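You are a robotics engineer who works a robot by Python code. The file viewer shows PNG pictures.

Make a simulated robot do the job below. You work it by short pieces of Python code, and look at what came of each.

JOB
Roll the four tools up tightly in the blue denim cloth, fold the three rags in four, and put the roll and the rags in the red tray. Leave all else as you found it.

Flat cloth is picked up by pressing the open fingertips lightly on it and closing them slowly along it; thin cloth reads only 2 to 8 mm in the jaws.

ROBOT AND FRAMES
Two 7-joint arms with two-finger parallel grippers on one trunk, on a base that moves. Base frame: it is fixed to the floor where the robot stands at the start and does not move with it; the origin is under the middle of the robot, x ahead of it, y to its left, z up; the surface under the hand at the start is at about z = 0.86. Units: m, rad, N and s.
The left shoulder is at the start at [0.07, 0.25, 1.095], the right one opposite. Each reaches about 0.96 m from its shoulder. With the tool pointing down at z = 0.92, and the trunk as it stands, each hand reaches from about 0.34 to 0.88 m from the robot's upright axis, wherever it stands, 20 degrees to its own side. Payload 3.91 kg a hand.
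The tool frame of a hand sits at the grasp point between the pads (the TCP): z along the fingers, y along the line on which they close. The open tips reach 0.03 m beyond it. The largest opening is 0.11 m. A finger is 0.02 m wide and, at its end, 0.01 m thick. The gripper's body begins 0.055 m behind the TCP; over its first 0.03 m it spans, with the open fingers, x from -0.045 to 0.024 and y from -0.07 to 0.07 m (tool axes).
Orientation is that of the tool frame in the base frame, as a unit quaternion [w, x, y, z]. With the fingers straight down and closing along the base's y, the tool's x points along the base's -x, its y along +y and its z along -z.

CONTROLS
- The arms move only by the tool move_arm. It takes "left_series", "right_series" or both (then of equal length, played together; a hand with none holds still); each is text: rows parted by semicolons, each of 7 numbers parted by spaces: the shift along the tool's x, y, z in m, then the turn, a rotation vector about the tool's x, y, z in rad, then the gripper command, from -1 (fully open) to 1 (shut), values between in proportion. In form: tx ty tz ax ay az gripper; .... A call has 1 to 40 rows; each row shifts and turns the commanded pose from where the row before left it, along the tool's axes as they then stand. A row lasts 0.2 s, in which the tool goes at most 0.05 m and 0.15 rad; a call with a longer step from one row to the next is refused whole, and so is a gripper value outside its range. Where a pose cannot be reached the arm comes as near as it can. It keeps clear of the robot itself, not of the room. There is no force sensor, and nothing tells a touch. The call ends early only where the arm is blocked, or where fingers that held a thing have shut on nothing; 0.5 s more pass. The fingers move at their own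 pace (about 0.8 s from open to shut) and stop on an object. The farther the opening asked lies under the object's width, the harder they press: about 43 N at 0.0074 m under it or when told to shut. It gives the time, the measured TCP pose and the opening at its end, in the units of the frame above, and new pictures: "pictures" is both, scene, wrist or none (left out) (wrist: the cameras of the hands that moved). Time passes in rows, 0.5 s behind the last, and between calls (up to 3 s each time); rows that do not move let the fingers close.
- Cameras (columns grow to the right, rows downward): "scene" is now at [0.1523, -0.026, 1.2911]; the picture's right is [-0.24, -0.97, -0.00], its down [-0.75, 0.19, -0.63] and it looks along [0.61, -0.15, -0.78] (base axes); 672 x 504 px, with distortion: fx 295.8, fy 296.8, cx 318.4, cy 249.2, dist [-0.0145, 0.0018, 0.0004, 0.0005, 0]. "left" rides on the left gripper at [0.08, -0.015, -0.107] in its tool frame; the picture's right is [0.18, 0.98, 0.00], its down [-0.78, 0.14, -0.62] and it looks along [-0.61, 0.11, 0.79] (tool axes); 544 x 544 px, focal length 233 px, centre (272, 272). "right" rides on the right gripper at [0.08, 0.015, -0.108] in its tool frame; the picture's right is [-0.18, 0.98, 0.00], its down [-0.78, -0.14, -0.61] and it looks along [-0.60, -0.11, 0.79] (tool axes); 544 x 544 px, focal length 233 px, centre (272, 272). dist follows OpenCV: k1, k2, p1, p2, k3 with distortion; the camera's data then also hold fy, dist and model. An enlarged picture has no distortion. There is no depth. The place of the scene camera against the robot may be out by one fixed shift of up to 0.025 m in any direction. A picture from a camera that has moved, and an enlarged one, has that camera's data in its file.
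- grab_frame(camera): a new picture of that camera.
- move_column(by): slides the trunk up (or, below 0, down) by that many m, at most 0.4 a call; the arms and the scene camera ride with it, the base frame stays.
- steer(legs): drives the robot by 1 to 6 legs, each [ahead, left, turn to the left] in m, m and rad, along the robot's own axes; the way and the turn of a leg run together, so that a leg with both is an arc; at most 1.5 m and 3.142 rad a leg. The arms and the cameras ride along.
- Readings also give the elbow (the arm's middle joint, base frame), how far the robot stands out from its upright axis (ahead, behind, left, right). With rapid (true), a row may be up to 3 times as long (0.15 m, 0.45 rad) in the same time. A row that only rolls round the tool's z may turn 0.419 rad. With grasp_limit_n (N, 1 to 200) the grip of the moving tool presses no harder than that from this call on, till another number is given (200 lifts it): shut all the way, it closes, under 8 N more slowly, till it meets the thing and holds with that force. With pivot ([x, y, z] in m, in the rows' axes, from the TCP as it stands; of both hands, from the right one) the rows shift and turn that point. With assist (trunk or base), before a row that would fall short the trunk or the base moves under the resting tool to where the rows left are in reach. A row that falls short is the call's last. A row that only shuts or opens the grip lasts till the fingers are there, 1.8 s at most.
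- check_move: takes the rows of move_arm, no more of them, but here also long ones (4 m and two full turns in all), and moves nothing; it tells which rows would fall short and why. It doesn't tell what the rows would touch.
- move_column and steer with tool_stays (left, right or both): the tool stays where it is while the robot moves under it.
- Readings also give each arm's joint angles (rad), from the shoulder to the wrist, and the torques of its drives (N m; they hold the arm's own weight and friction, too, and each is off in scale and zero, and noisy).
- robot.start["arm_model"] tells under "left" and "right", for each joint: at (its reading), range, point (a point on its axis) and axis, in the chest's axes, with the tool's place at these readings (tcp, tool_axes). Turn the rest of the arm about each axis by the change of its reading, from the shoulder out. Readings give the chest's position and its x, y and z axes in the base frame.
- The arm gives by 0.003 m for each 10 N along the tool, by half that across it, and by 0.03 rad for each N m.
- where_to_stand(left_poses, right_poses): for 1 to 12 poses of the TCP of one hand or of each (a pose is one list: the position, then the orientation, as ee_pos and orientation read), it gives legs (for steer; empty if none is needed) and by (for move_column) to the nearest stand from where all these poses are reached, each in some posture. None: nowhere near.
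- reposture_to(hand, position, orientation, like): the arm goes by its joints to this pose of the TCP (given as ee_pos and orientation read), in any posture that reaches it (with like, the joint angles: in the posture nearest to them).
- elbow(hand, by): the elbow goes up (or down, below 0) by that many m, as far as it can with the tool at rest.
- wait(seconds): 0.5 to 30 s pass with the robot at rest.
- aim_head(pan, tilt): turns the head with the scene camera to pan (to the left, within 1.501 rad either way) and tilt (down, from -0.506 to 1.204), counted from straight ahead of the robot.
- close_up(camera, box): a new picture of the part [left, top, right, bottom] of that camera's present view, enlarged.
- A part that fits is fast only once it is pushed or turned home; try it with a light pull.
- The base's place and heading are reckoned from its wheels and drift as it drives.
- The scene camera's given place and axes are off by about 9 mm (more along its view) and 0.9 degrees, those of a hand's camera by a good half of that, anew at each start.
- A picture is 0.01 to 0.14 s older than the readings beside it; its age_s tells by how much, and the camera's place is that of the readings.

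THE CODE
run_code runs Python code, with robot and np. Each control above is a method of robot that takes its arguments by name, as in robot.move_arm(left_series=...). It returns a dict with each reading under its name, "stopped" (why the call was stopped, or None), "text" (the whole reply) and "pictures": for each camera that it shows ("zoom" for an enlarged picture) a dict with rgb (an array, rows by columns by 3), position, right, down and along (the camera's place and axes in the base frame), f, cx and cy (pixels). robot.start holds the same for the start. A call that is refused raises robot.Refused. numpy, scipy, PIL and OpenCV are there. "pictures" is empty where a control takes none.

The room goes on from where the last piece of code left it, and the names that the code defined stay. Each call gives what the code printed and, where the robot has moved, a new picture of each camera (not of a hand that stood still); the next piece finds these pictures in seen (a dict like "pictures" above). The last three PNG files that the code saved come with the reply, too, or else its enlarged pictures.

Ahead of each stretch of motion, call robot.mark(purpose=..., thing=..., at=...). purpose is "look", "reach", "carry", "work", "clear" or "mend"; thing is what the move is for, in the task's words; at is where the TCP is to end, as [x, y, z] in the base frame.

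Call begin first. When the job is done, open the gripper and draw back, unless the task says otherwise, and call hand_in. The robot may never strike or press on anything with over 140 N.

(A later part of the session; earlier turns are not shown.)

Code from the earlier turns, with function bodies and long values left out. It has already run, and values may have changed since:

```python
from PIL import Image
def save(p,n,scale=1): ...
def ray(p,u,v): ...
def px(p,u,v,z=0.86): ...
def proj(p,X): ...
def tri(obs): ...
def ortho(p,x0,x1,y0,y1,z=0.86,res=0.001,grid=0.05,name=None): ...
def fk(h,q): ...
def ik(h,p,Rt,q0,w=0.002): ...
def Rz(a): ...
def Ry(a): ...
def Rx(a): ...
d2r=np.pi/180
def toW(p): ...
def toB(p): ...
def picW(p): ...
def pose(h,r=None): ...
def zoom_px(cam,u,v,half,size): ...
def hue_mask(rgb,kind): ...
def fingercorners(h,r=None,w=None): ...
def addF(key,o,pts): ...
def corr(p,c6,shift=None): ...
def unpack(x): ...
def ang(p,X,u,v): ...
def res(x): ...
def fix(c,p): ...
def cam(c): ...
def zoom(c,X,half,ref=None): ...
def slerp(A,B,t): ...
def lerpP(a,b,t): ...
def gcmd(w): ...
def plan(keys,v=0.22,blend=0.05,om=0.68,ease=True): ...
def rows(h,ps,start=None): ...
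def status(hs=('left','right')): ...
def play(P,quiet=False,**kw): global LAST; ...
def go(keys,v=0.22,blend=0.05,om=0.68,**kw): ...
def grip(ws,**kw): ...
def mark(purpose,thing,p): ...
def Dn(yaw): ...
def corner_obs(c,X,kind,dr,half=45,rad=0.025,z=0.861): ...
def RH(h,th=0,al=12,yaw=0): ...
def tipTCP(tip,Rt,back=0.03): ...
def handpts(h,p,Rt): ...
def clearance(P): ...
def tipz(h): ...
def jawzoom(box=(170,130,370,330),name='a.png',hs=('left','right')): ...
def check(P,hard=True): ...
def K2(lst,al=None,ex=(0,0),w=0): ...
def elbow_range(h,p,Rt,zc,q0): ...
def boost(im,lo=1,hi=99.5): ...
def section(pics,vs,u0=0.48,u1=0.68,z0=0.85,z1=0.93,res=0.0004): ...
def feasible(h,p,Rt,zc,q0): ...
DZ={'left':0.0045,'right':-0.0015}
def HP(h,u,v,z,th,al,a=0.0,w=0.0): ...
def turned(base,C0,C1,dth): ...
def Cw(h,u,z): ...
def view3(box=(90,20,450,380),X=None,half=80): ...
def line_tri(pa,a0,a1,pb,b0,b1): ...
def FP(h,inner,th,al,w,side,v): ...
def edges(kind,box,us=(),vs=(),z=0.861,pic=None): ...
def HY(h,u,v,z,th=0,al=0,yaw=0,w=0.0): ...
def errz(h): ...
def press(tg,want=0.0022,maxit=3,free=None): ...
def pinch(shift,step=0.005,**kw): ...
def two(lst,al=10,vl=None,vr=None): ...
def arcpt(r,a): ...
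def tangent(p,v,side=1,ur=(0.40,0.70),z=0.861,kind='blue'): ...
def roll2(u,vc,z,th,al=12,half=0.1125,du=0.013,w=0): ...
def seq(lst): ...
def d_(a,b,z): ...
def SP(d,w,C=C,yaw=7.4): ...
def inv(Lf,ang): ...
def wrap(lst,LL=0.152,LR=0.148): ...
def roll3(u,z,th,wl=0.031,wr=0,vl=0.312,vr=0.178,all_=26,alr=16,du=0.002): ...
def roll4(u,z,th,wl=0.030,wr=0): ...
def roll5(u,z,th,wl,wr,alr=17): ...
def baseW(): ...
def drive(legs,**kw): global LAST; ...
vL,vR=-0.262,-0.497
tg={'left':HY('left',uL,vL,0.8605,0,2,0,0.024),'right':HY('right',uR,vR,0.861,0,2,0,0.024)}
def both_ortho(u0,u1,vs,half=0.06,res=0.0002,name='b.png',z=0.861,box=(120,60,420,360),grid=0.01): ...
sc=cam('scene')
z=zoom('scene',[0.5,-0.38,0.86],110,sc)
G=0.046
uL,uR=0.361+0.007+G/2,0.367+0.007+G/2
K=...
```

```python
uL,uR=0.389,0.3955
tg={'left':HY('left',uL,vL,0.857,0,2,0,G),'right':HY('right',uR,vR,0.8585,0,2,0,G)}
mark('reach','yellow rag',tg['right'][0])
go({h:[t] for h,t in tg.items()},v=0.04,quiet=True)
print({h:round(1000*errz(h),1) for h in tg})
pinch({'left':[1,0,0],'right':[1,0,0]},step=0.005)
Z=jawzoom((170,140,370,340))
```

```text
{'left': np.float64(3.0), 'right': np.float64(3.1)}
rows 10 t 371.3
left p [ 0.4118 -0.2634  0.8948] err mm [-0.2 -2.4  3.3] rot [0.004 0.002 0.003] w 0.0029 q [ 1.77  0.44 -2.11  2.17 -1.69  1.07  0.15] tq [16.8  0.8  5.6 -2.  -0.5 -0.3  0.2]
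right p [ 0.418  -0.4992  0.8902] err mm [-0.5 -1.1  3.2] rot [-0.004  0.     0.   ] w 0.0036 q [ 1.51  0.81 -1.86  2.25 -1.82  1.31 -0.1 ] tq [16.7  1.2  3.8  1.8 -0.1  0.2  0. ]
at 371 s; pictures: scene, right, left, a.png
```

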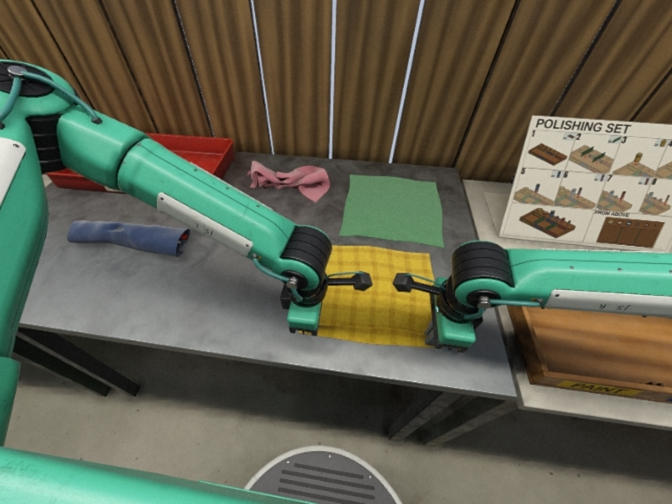

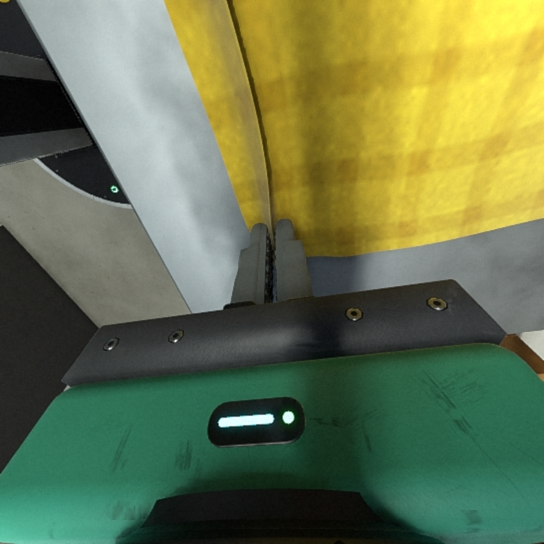

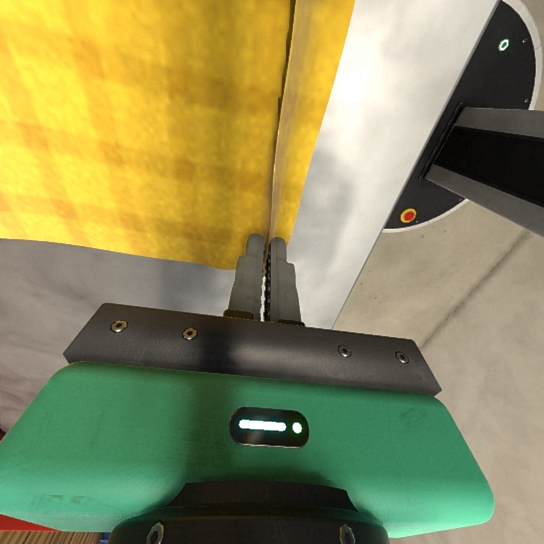

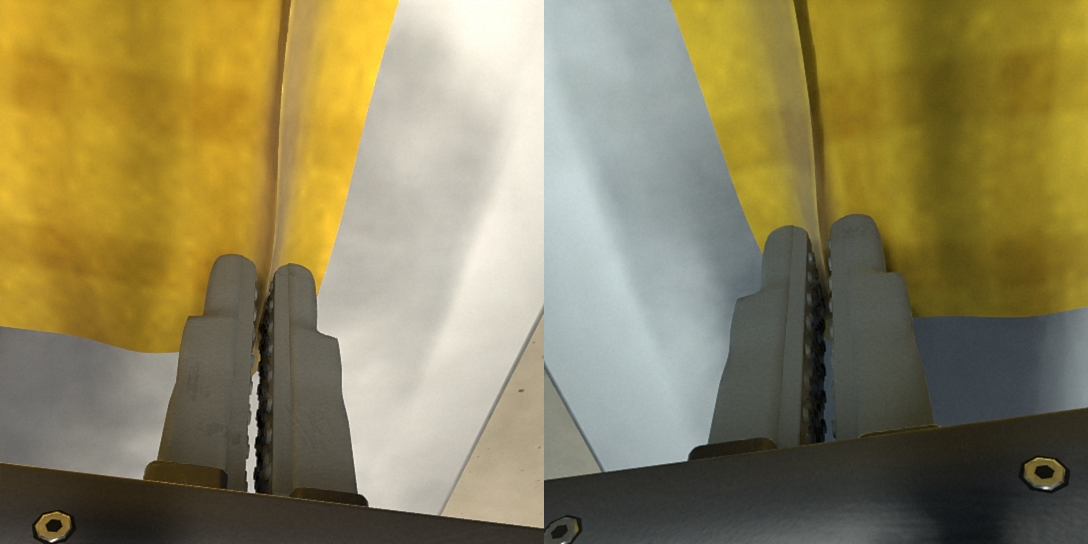

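```python
def two(u,z,th,w=0,al=2,du=0.006,vs=None):
    vs=vs or (vL,vR)
    return {'left':HY('left',u,vs[0],z,th,al,0,w),'right':HY('right',u+du,vs[1],z,th,al,0,w)}
K=seq([two(0.425,0.895,0),two(0.495,0.942,-12),two(0.565,0.895,-32),two(0.574,0.882,-35)])
P=plan(K,v=[0.10,0.14,0.12,0.08],blend=[0.02,0.04,0.01]);print(clearance(P));check(P)
mark('work','yellow rag',K['right'][-1][0])
play(P)
Z=jawzoom((70,40,470,440))
sc=cam('scene');z=zoom('scene',[0.55,-0.38,0.86],90,sc);save(z,'b.png',1)
```

```text
0.037
rows 11 t 374.0
left p [ 0.5914 -0.2634  0.9114] err mm [ 0.2 -2.5  0.3] rot [0.002 0.001 0.003] w 0.0029 q [ 1.56  0.27 -1.92  1.19 -0.96  1.62 -0.73] tq [26.4  0.7  7.8 -2.5  0.1  0.   0.2]
right p [ 0.5969 -0.4998  0.9049] err mm [-0.3 -1.8 -0.2] rot [ 0.003 -0.    -0.001] w 0.0025 q [ 1.46  0.48 -1.74  1.25 -1.14  1.74 -0.79] tq [28.   1.5  6.4  1.3  0.7  0.7 -0.1]
at 374 s; pictures: scene, right, left, a.png, b.png
```

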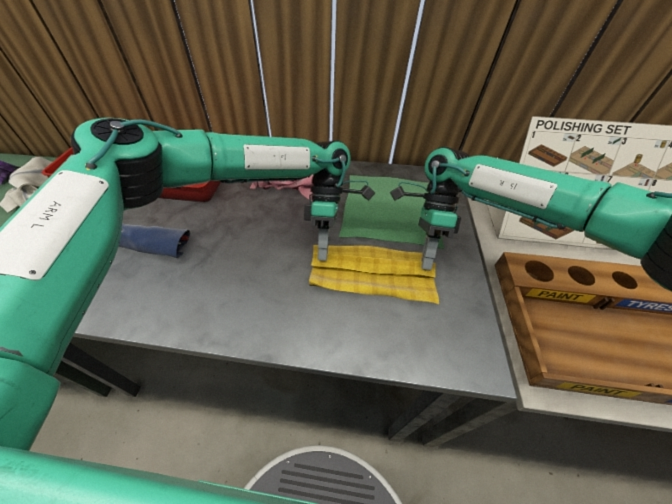

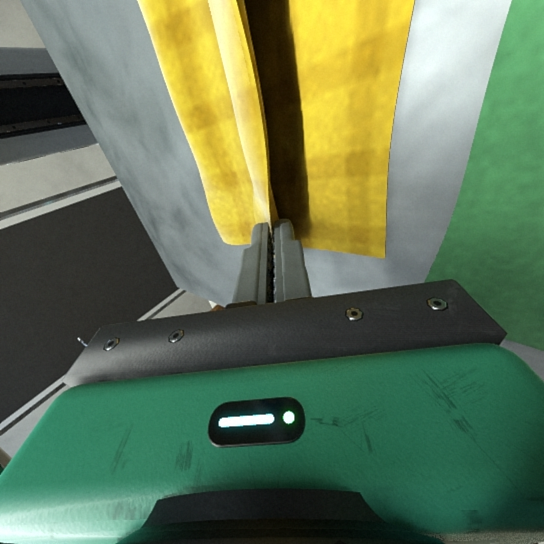

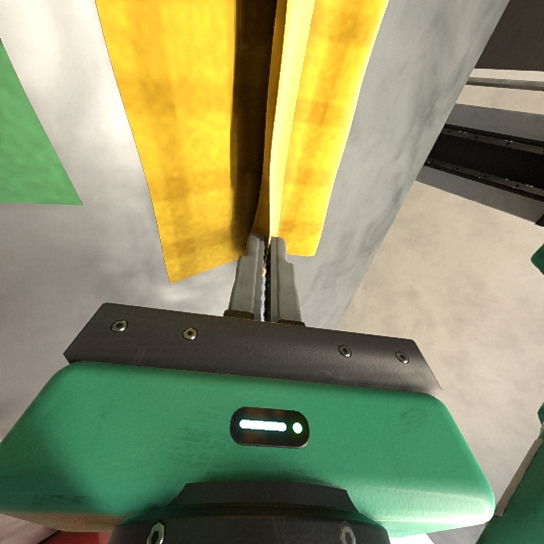

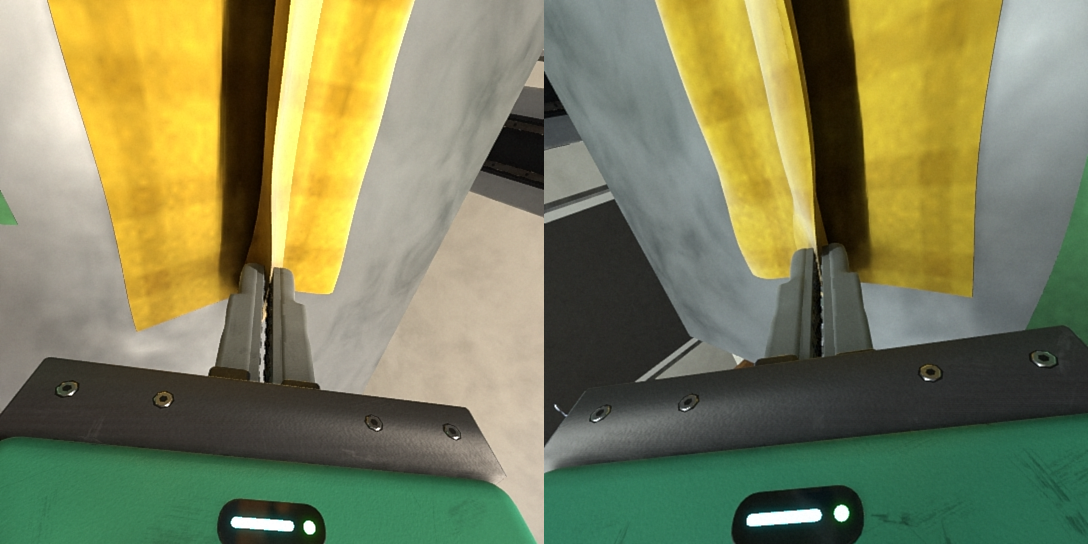

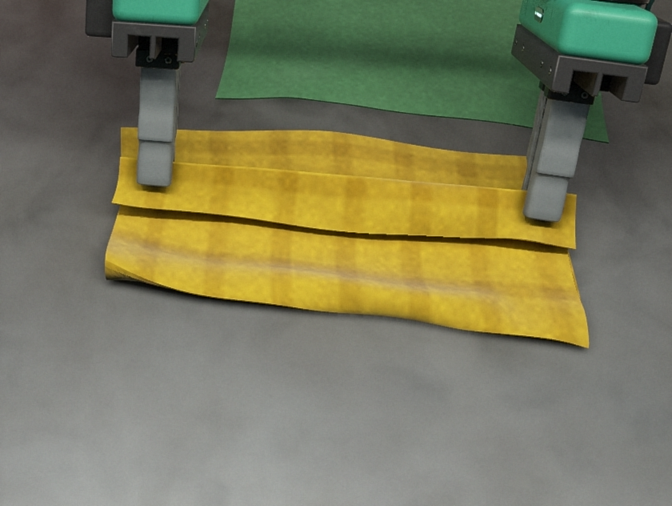

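```python
ortho(z,0.44,0.70,-0.56,-0.20,z=0.861,res=0.0004,grid=0.02,name='a.png')
L,Rr=Z
print('FL',px(L,137,331,0.861),'FR',px(Rr,973-544,296,0.861))
print('far edge L',px(L,97,150,0.861),px(L,48,0,0.861),'far edge R',px(Rr,985-544,100,0.861))
# hem corners by scene
print(px(z,112,204,0.875),px(z,576,248,0.875),px(z,120,158,0.885),px(z,577,195,0.885))
print(tipz('left'),tipz('right'))
```

```text
FL [ 0.6311 -0.2305  0.861 ] FR [ 0.6441 -0.5175  0.861 ]
far edge L [ 0.639  -0.3154  0.861 ] [ 0.6462 -0.3519  0.861 ] far edge R [ 0.6411 -0.446   0.861 ]
[ 0.5573 -0.2405  0.875 ] [ 0.565  -0.5186  0.875 ] [ 0.5861 -0.241   0.885 ] [ 0.5975 -0.5196  0.885 ]
[ 0.5741 -0.2645  0.8869] [ 0.5797 -0.4987  0.8803]
at 374 s; pictures: a.png
```

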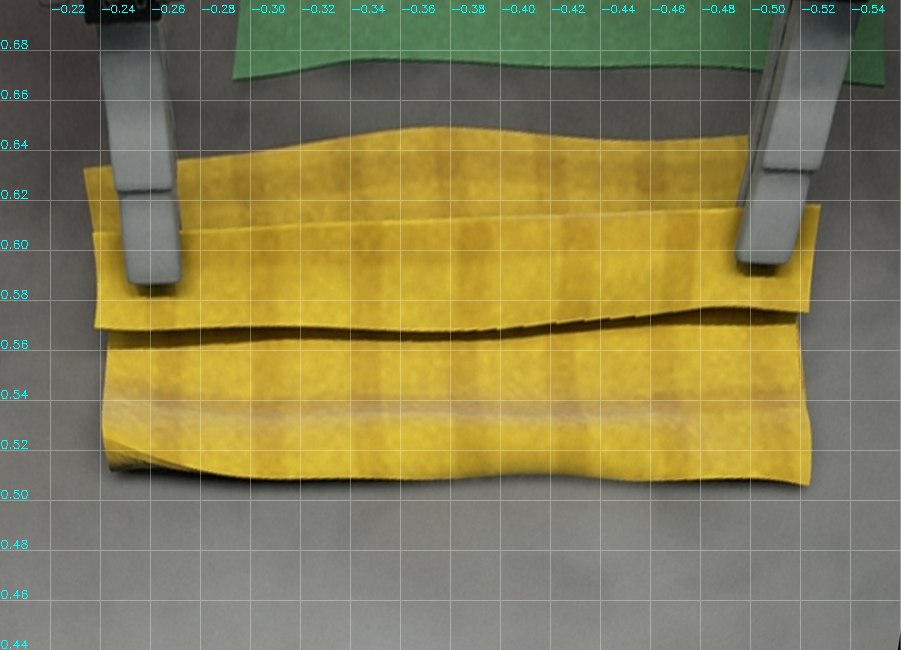

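```python
K=seq([two(0.580,0.872,-35,0,du=0.008),two(0.585,0.877,-35,0.014,du=0.008),two(0.625,0.880,-32,0.022,du=0.008),two(0.665,0.90,-22,0.028,du=0.008),two(0.675,0.93,-12,0.034,du=0.008)])
P=plan(K,v=[0.05,0.04,0.08,0.14,0.16],blend=[0,0.003,0.015,0.015]);print(clearance(P));check(P)
mark('clear','yellow rag',K['right'][-1][0])
play(P)
sc=cam('scene');z=zoom('scene',[0.57,-0.38,0.86],80,sc);save(z,'b.png',1)
ortho(z,0.44,0.70,-0.56,-0.20,z=0.863,res=0.0004,grid=0.02,name='a.png');
```

```text
0.038
rows 9 t 377.4
left p [ 0.6809 -0.2621  0.9637] err mm [-0.4 -1.1 -0.1] rot [ 0.002  0.    -0.   ] w 0.035 q [ 1.7   0.25 -1.94  1.15 -1.13  1.44 -0.76] tq [27.4  1.   8.  -4.  -0.1 -0.2  0.2]
right p [ 0.6891 -0.5002  0.9572] err mm [-0.1 -2.1 -0.6] rot [0.007 0.001 0.001] w 0.0344 q [ 1.59  0.46 -1.74  1.2  -1.33  1.55 -0.84] tq [28.9  0.1  7.2  0.1  0.5  0.4 -0.1]
at 377 s; pictures: scene, right, left, b.png, a.png
```

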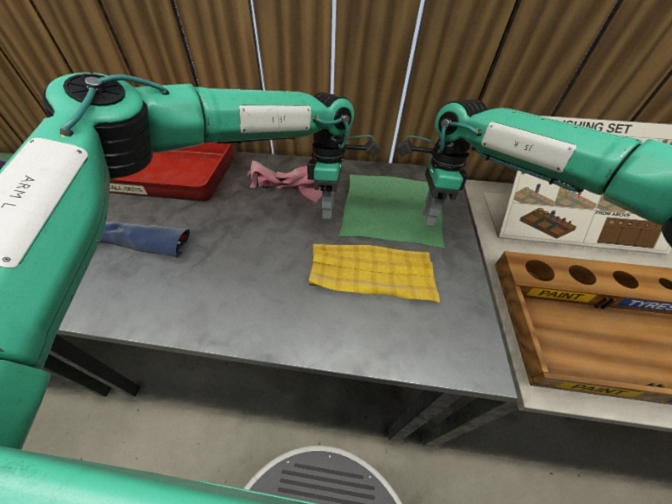

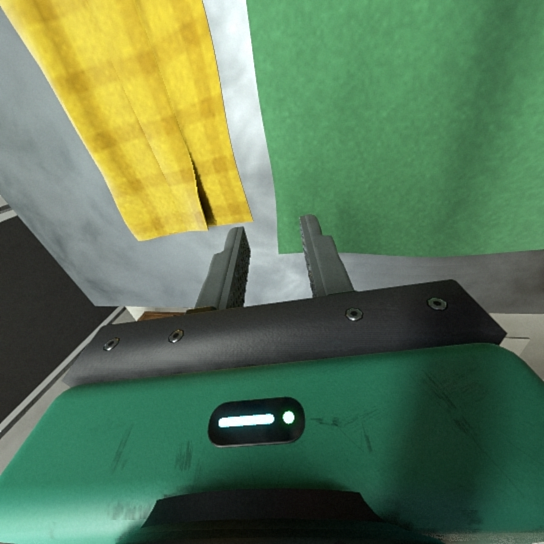

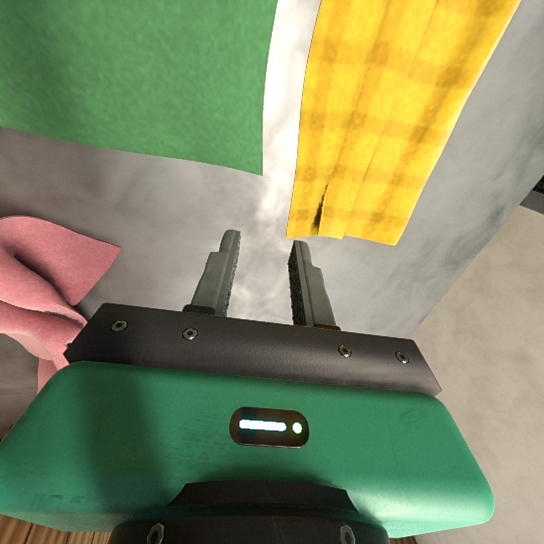

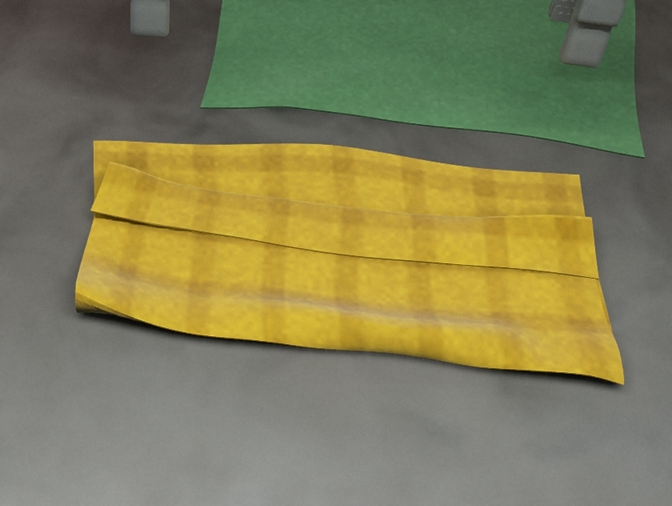

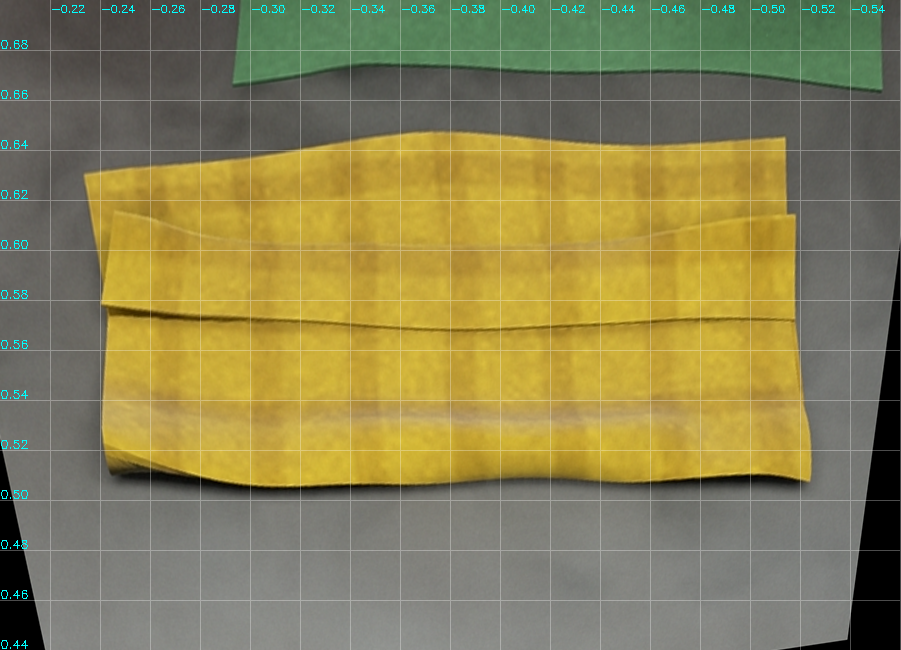

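```python
a=zoom('left',[0.585,-0.25,0.865],48);b=zoom('right',[0.585,-0.50,0.865],48)
Image.fromarray(np.hstack([a['rgb'],b['rgb']])).save('a.png')
c=zoom('scene',[0.575,-0.265,0.865],28,sc);d=zoom('scene',[0.575,-0.495,0.865],28,sc)
Image.fromarray(np.hstack([c['rgb'],d['rgb']])).save('b.png')
```

```text
at 377 s; pictures: a.png, b.png
```

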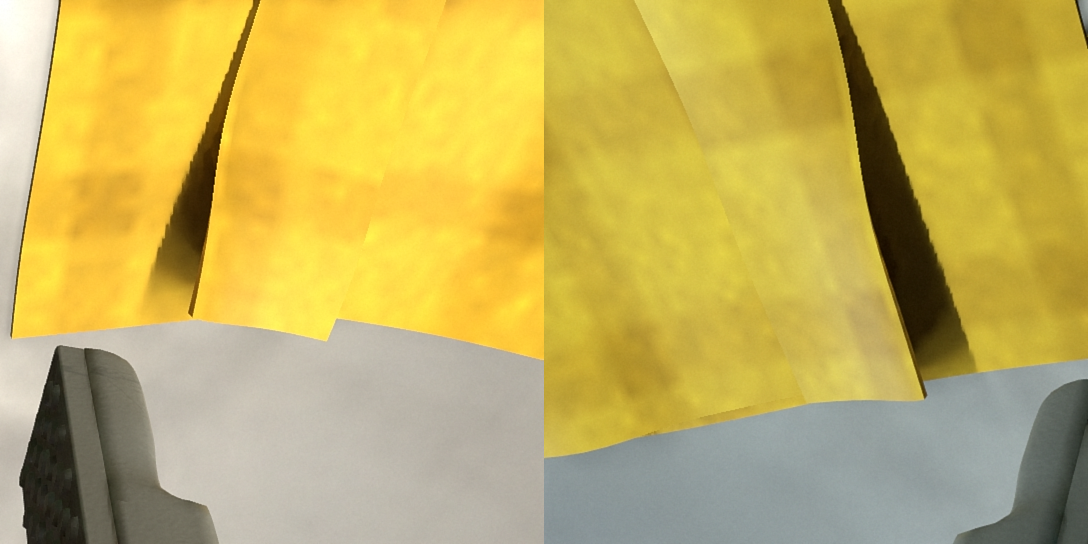

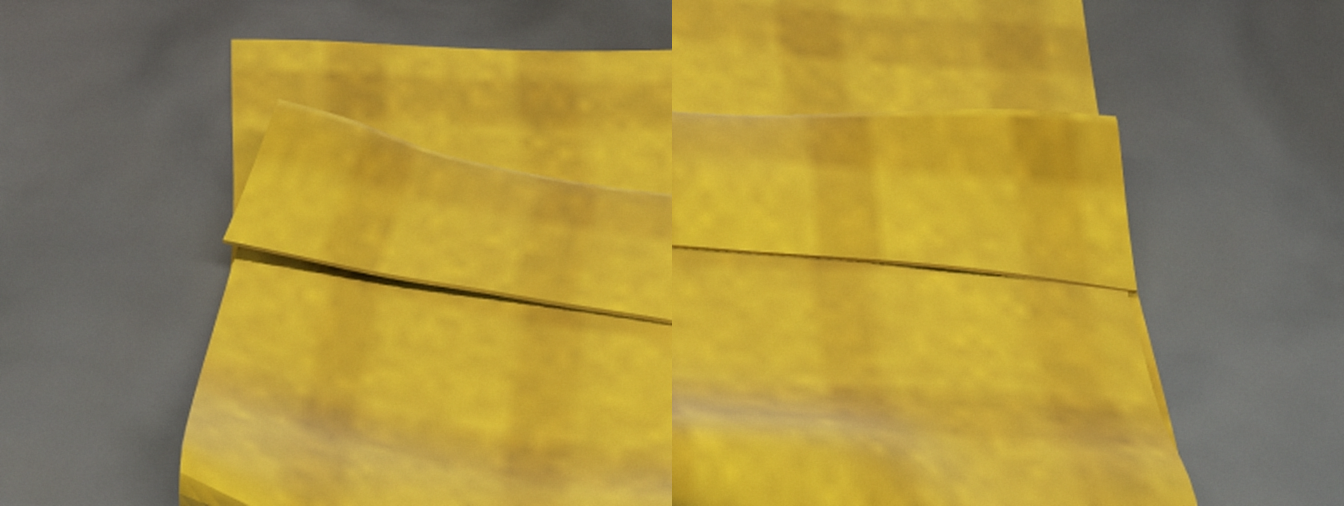

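```python
print('L crease',tri([(a,193,317),(c,279,100)]))
print('L hem corner',tri([(a,327,341),(c,223,240)]))
print('L far corner',tri([(a,13,338),(c,232,40)]))
print('R crease',tri([(b,925-544,398),(d,1116-672,116)]))
print('R hem corner',tri([(b,803-544,402),(d,1136-672,290)]))
ortho(a,0.54,0.65,-0.32,-0.21,z=0.865,res=0.0002,grid=0.01,name='a.png');
ortho(b,0.54,0.65,-0.54,-0.43,z=0.865,res=0.0002,grid=0.01,name='b.png');
```

```text
L crease (array([ 0.6047, -0.2469,  0.8764]), [np.float64(0.0008146456825684828), np.float64(0.0008146456825685344)])
L hem corner (array([ 0.5724, -0.241 ,  0.871 ]), [np.float64(0.0007657846742182574), np.float64(0.0007657846742182368)])
L far corner (array([ 0.6314, -0.2329,  0.8621]), [np.float64(0.0007526413867979848), np.float64(0.0007526413867978867)])
R crease (array([ 0.6041, -0.5163,  0.8764]), [np.float64(0.0027493061185966056), np.float64(0.0027493061185964113)])
R hem corner (array([ 0.5718, -0.5204,  0.8651]), [np.float64(0.002993865178987946), np.float64(0.002993865178987857)])
at 377 s; pictures: a.png, b.png
```

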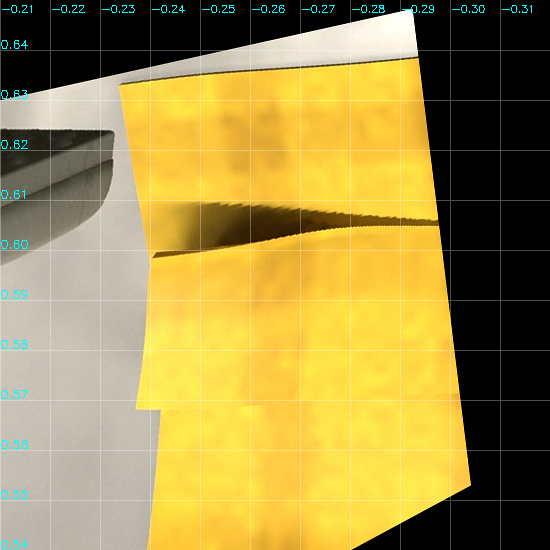

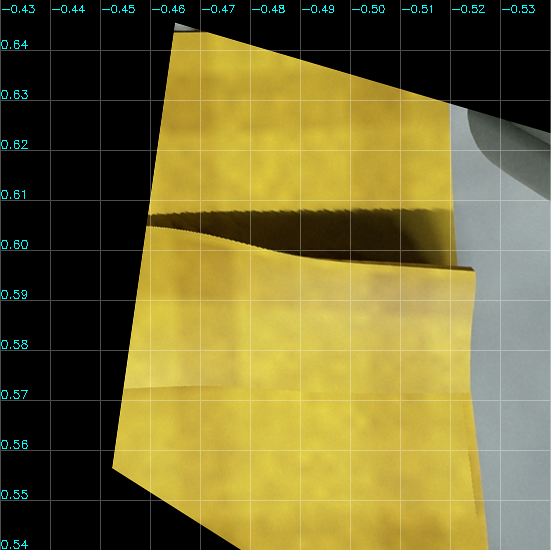

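```python
hv={'left':-0.270,'right':-0.490}
def hook(uf,zf,th=5,w=0.085,al=2):
    o={}
    for h in hv:
        u=uf[h] if isinstance(uf,dict) else uf; zz=zf[h] if isinstance(zf,dict) else zf
        o[h]=HY(h,u+w/2*np.cos(th*d2r),hv[h],zz+w/2*np.sin(th*d2r),th,al,0,w)
    return o
K=seq([hook(0.567,0.905,3),hook(0.566,0.876)])
P=plan(K,v=[0.16,0.08],blend=0.015);print(clearance(P));check(P)
mark('mend','yellow rag',K['right'][-1][0])
play(P)
Z=both_ortho(0.53,0.65,hv,z=0.867,box=(122,90,422,390))
Image.fromarray(np.hstack([z['rgb'] for z in Z])).save('a.png')
```

```text
0.022
rows 6 t 379.1
left p [ 0.6058 -0.2702  0.9143] err mm [ 0.1 -1.2  0.2] rot [0.004 0.003 0.   ] w 0.0844 q [ 1.78  0.36 -2.08  1.65 -1.48  1.07 -0.33] tq [23.3  0.6  8.7 -3.8 -0.2 -0.3  0.1]
right p [ 0.606  -0.493   0.9077] err mm [ 0.3 -2.  -0.4] rot [-0.     0.001  0.   ] w 0.0844 q [ 1.59  0.65 -1.84  1.74 -1.67  1.24 -0.46] tq [25.2  0.6  7.8  1.   0.3  0.2 -0. ]
at 379 s; pictures: scene, right, left, b.png, a.png
```

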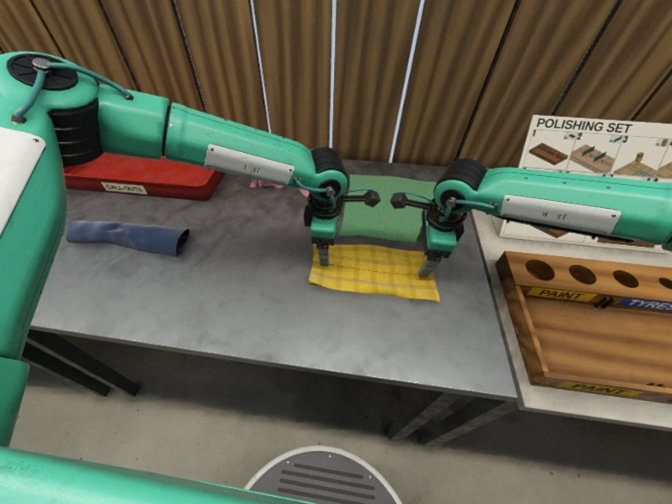

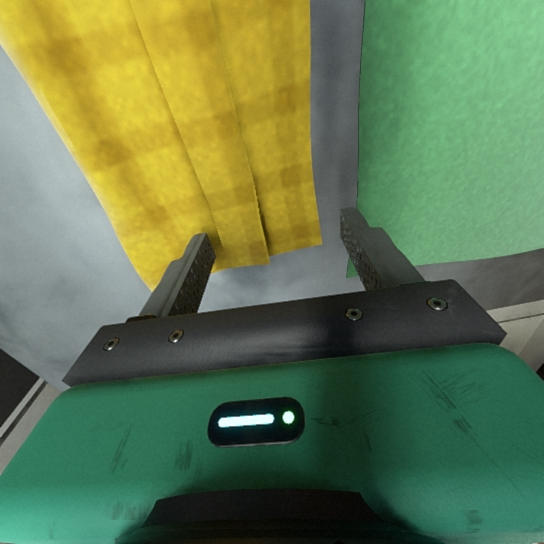

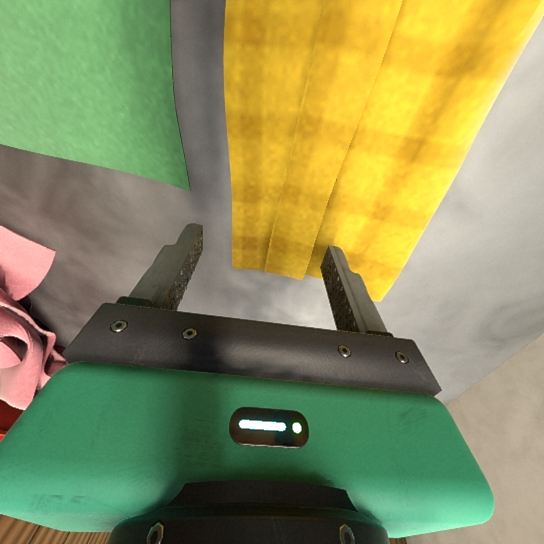

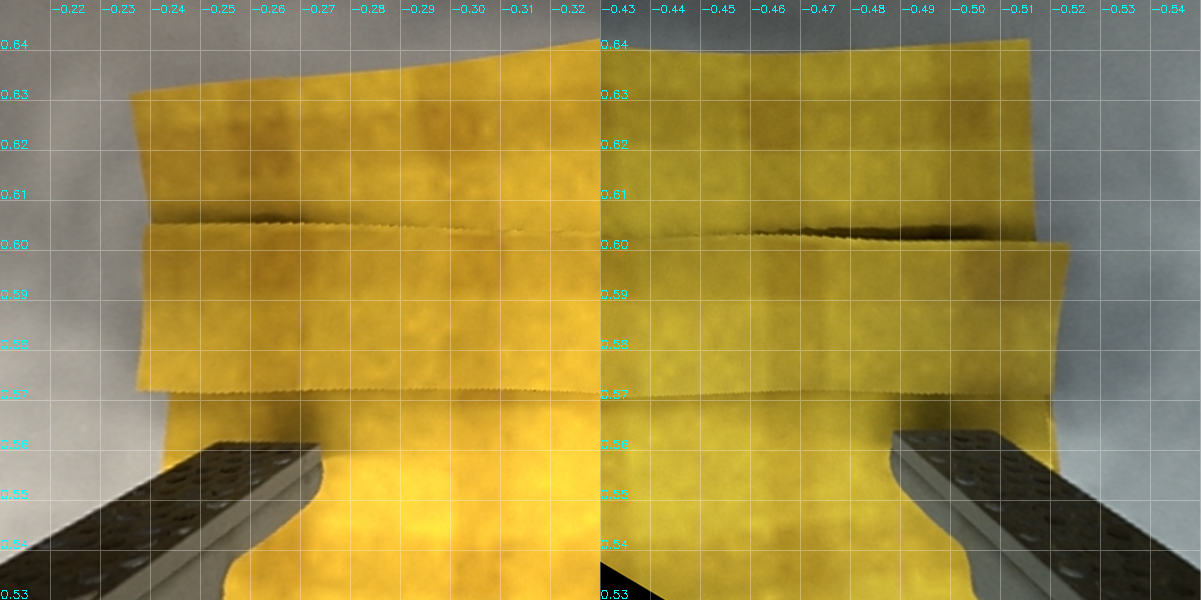

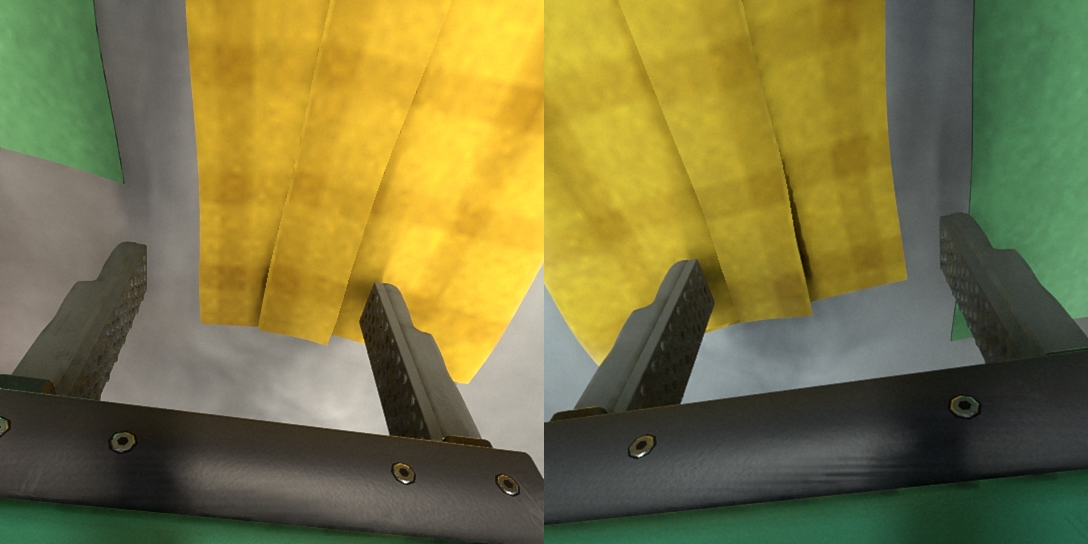

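```python
mark('mend','yellow rag',hook(0.568,0.863)['right'][0])
go(seq([hook({'left':0.569,'right':0.567},{'left':0.8615,'right':0.863})]),v=0.035)
Z=jawzoom((152,140,392,380))
```

```text
rows 4 t 380.2
left p [ 0.6084 -0.2707  0.9003] err mm [-0.3 -1.7  0.7] rot [0.003 0.005 0.   ] w 0.0844 q [ 1.75  0.35 -2.09  1.63 -1.49  1.06 -0.34] tq [22.8  0.2  8.4 -3.7 -0.4 -0.4  0.2]
right p [ 0.6064 -0.4927  0.8953] err mm [-0.4 -1.7  0.2] rot [0.001 0.002 0.   ] w 0.0844 q [ 1.57  0.64 -1.85  1.72 -1.68  1.23 -0.46] tq [23.8  1.1  6.9  1.2  0.2  0.3 -0.1]
at 380 s; pictures: scene, right, left, a.png
```

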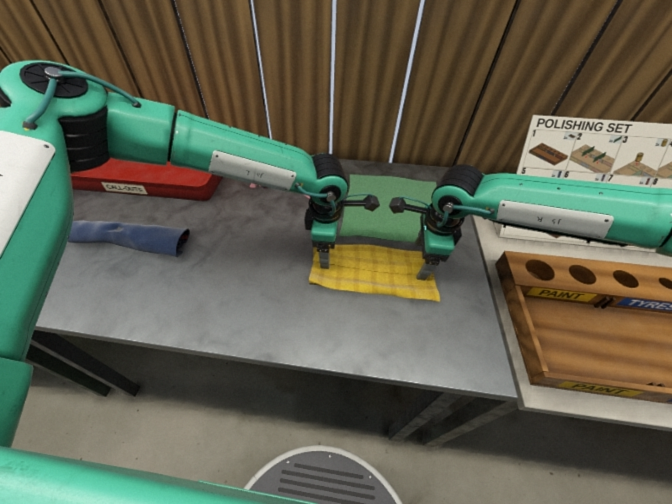

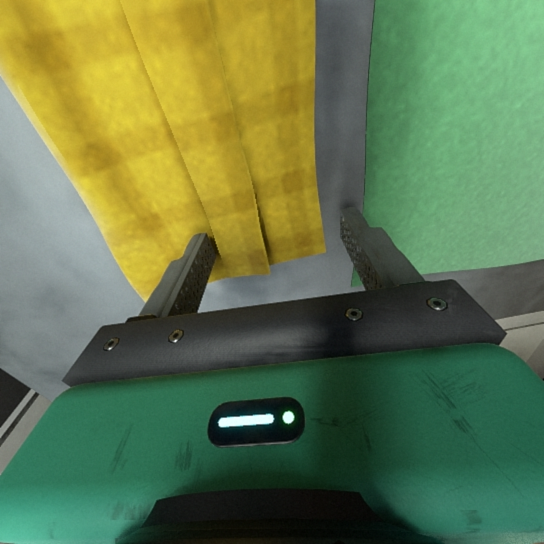

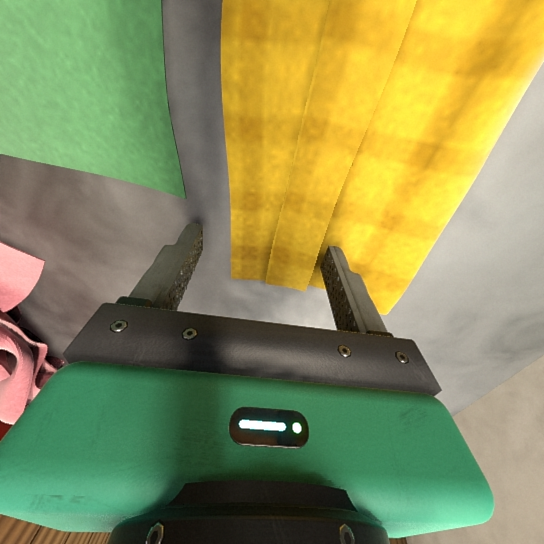

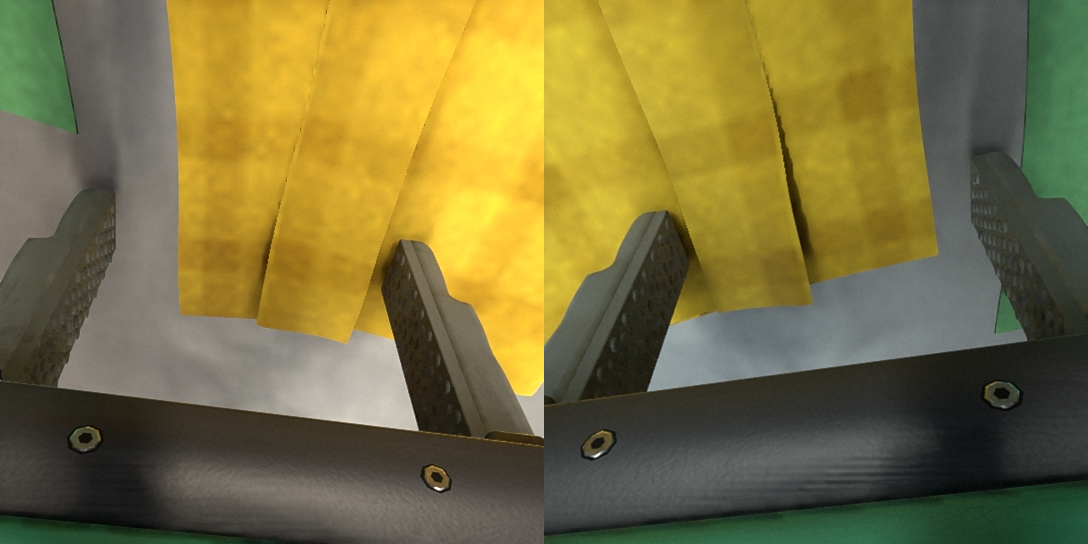

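```python
def hk(du,dz,dzl=0,th=5,w=0.085): return hook({'left':0.569+du,'right':0.567+du},{'left':0.8615+dz+dzl,'right':0.863+dz},th,w)
mark('mend','yellow rag',hk(0.02,0.014)['right'][0])
L_=[hk(0.004,0.0006),hk(0.008,0.0012,0.0003),hk(0.012,0.0019,0.0006),hk(0.0145,0.005,0.001),hk(0.017,0.009,0.001,7),hk(0.020,0.014,0.001,9)]
play(seq(L_))
Z=jawzoom((152,140,392,380))
sc=cam('scene');z=zoom('scene',[0.57,-0.38,0.86],80,sc);save(z,'b.png',1)
```

```text
rows 6 t 382.0
left p [ 0.6265 -0.2707  0.9177] err mm [ 0.2 -1.7  0.4] rot [0.    0.004 0.003] w 0.0844 q [ 1.78  0.35 -2.09  1.63 -1.54  1.03 -0.32] tq [23.8  0.   8.6 -3.8 -0.4 -0.3  0.2]
right p [ 0.6246 -0.4931  0.9115] err mm [ 0.3 -2.  -0.3] rot [ 0.003  0.002 -0.   ] w 0.0844 q [ 1.59  0.64 -1.84  1.72 -1.73  1.21 -0.46] tq [24.7  0.9  7.7  1.   0.3  0.2  0. ]
at 382 s; pictures: scene, right, left, a.png, b.png
```

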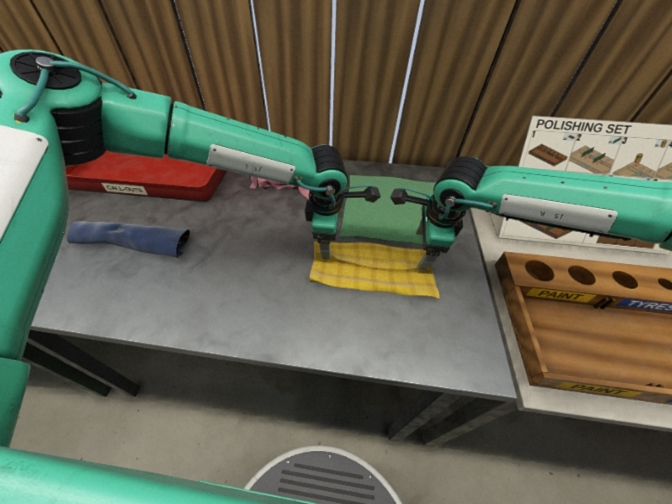

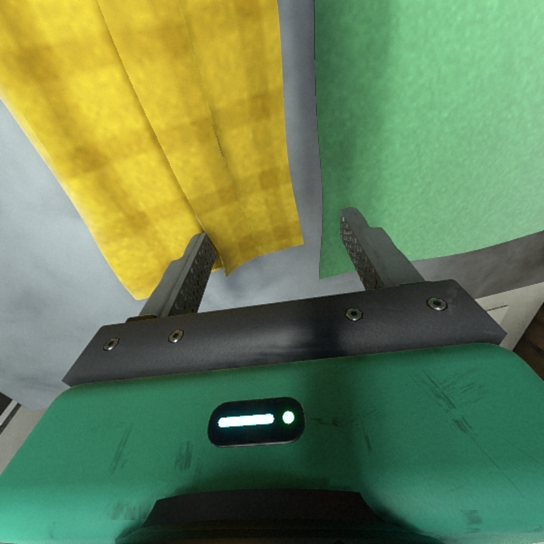

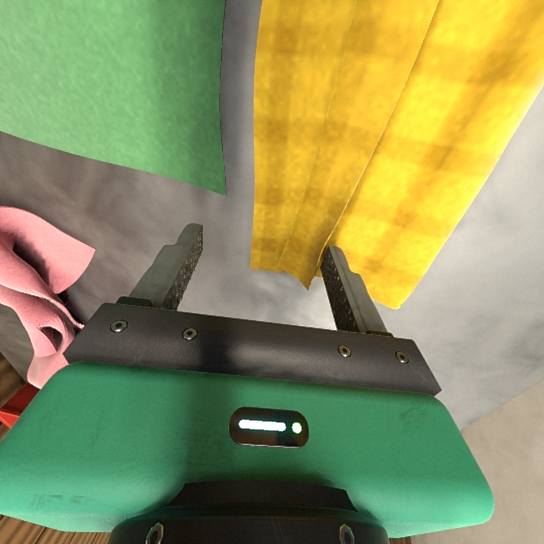

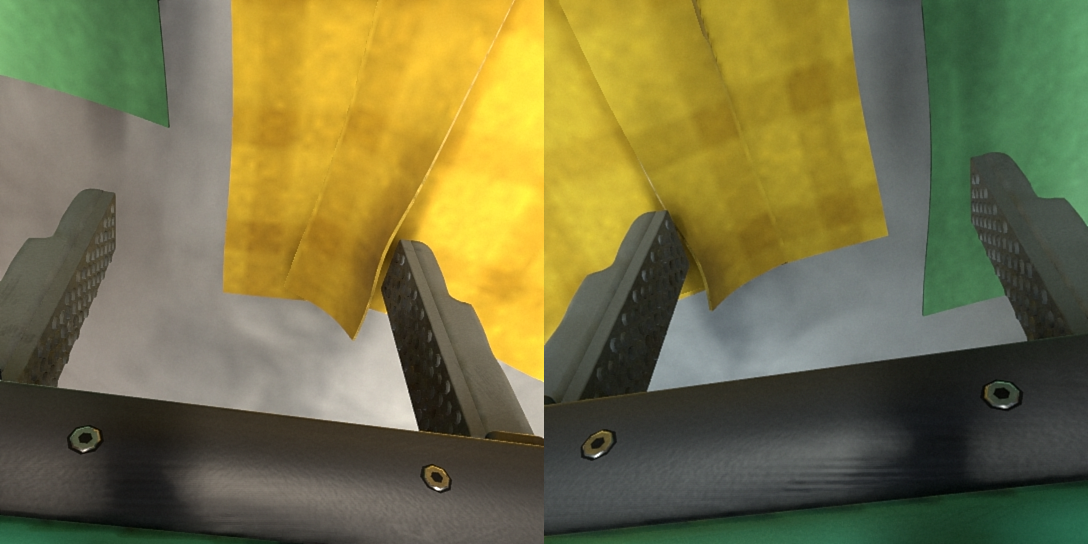

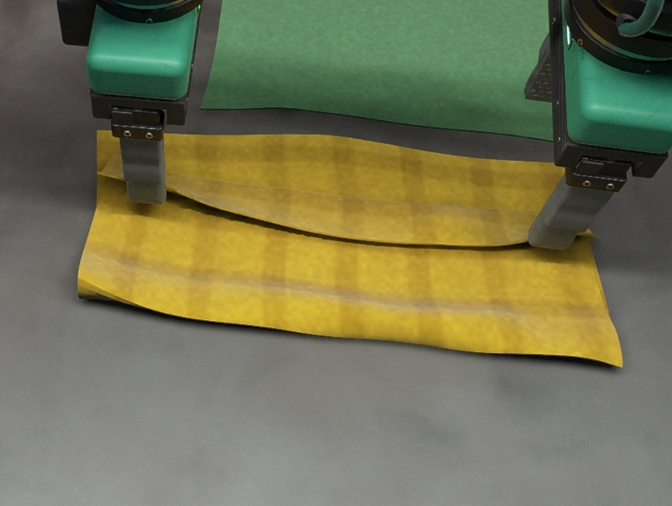

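```python
mark('mend','yellow rag',hk(0.07,0.014)['right'][0])
L_=[hk(0.025,0.019,0.001,11),hk(0.033,0.023,0.001,13),hk(0.043,0.024,0.001,13),hk(0.054,0.021,0.001,11),hk(0.064,0.016,0.001,8),hk(0.072,0.011,0.001,5)]
play(seq(L_))
Z=jawzoom((122,60,422,360))
sc=cam('scene');z=zoom('scene',[0.59,-0.38,0.86],80,sc);save(z,'b.png',1)
```

```text
rows 6 t 384.4
left p [ 0.6816 -0.2703  0.9112] err mm [ 0.8 -1.3 -0.4] rot [-0.    -0.001  0.003] w 0.0844 q [ 1.7   0.29 -2.04  1.37 -1.41  1.1  -0.54] tq [26.5  0.   8.8 -3.7 -0.3 -0.3  0.2]
right p [ 0.6787 -0.4922  0.9052] err mm [-0.1 -1.2 -0.9] rot [ 0.     0.004 -0.001] w 0.0844 q [ 1.56  0.54 -1.8   1.46 -1.61  1.25 -0.64] tq [27.2  0.6  7.2  0.5  0.2  0.2 -0. ]
at 384 s; pictures: scene, right, left, a.png, b.png
```

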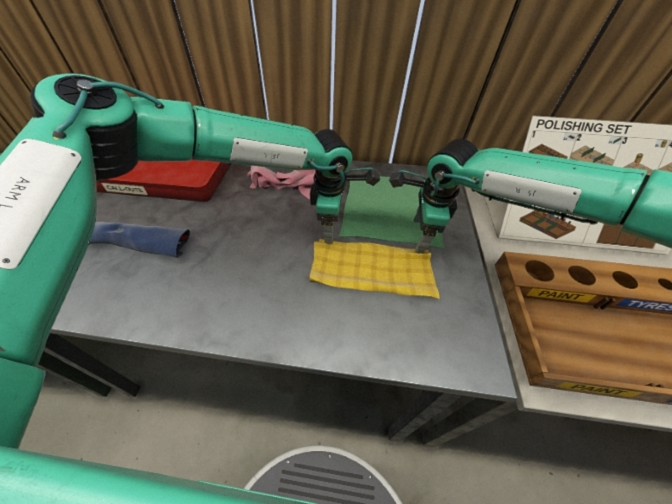

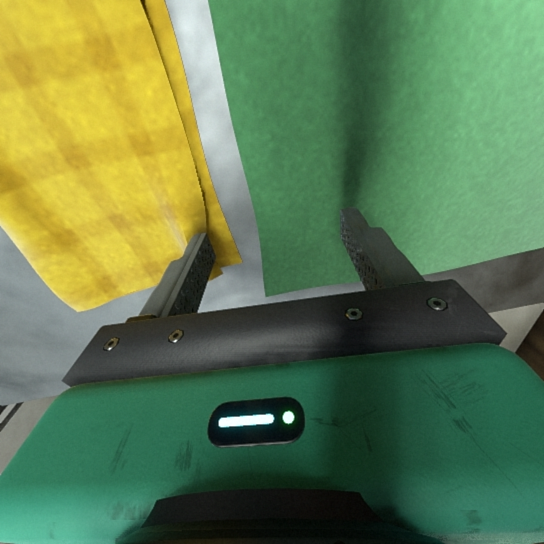

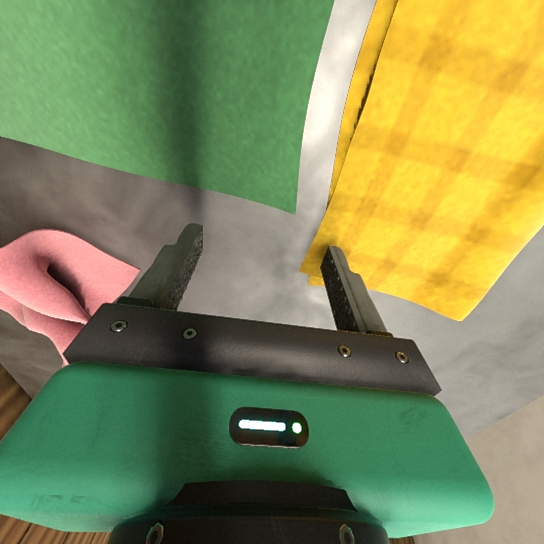

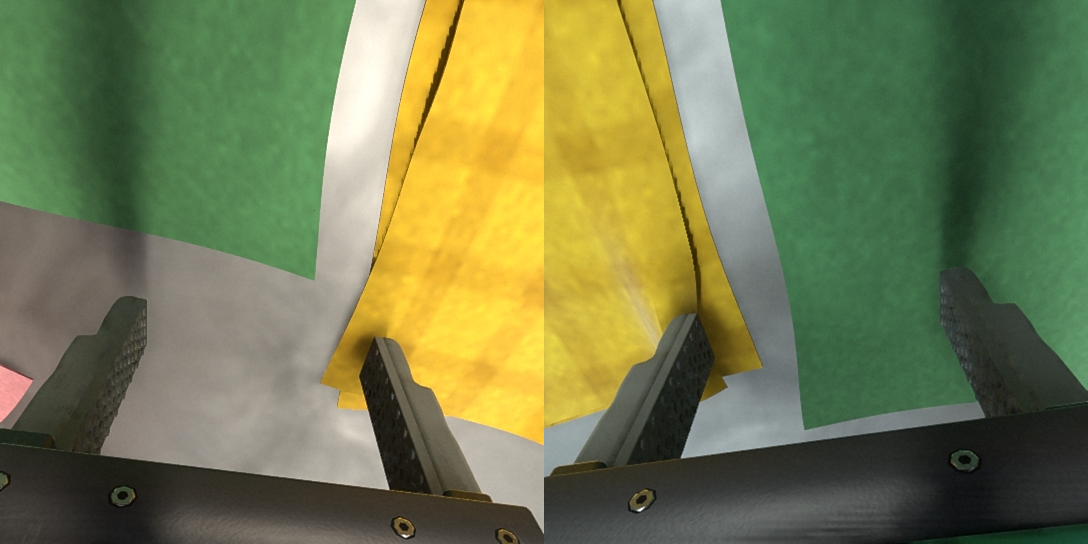

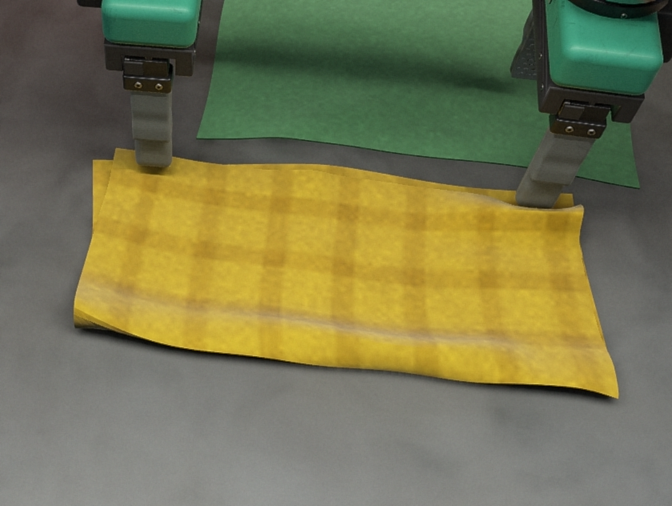

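```python
def HV(h,u,v,z,lean=0,th=0,yaw=0,w=0.0):
    """jaws along v, camera toward the robot; lean>0: the hand leans to the left (+v); th>0 leans toward the robot"""
    Rt=Rz(yaw*d2r)@Ry(-th*d2r)@Rx(-lean*d2r)@Dn(0);return (tipTCP([u,v,z+DZ[h]],Rt),Rt,w)
print(HV('left',0,0,0,30)[1][:,2])
print([j['range'] for j in robot.start['arm_model']['left']['joints']] if 'joints' in robot.start['arm_model']['left'] else robot.start['arm_model']['left'])
K={'left':[HY('left',0.675,-0.27,0.915,5,2,0,0.08),HY('left',0.63,-0.31,0.935,0,0,-45,0.065),HV('left',0.581,-0.379,0.915,w=0.054),HV('left',0.581,-0.379,0.885,w=0.054)],
   'right':[HY('right',0.68,-0.49,0.915,5,2,0,0.08),HY('right',0.70,-0.55,0.94,3,8,0,0.065),HY('right',0.72,-0.57,0.95,0,10,0,0.054),HY('right',0.72,-0.57,0.95,0,10,0,0.054)]}
P=plan(K,v=[0.12,0.22,0.22,0.12],blend=[0.02,0.04,0.015]);print(clearance(P));check(P)
mark('reach','yellow rag',K['left'][-1][0])
play(P)
L=cam('left');ortho(L,0.46,0.70,-0.56,-0.20,z=0.863,res=0.0004,grid=0.02,name='a.png')
sc=cam('scene');z=zoom('scene',[0.59,-0.38,0.86],80,sc);save(z,'b.png',1)
```

```text
[ 0.    -0.5   -0.866]
{'at': [2.00608, 0.34994, -1.61705, 1.52489, -1.17321, 1.68215, -1.94953], 'range': [[-1.15192, 2.96706], [-0.40143, 2.56563], [-2.56563, 2.56563], [0.03491, 2.51327], [-2.86234, 2.86234], [-2.00713, 2.00713], [-3.00197, 3.00197]], 'point': [[0.0659, 0.1758, 0.0004], [0.0659, 0.2514, 0.0003], [0.168, 0.2926, 0.0481], [0.4127, 0.37, 0.1619], [0.473, 0.2686, 0.1843], [0.5656, 0.0367, 0.2153], [0.5664, 0.0363, 0.1603]], 'axis': [[0.0, -1.0, 0.0013], [-0.425, 0.0012, 0.9052], [-0.8503, -0.3434, -0.3988], [0.4102, 0.0422, -0.911], [-0.3683, 0.9215, -0.1231], [0.9281, 0.3722, 0.0101], [-0.0139, 0.0074, 0.9999]], 'slides': [False, False, False, False, False, False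, False], 'tcp': [0.5683, 0.0353, 0.0253], 'tool_axes': [[-0.9999, -0.0027, -0.0139], [-0.0026, 1.0, -0.0074], [0.0139, -0.0074, -0.9999]]}
0.022
rows 15 t 388.5
left p [ 0.5817 -0.38    0.9187] err mm [ 0.7 -1.  -0.8] rot [0.004 0.002 0.   ] w 0.0538 q [ 1.68  0.14 -1.93  1.49 -1.44  1.24 -1.83] tq [24.6  1.4  9.1 -3.2 -0.3 -0.4  0.2]
right p [ 0.7197 -0.5771  0.9778] err mm [-0.3 -1.9 -0.2] rot [ 0.001 -0.005 -0.001] w 0.0543 q [ 1.6   0.65 -1.7   1.27 -1.38  1.37 -0.97] tq [27.9  0.3  7.2  0.7  0.4  0.2  0. ]
at 389 s; pictures: scene, right, left, a.png, b.png
```

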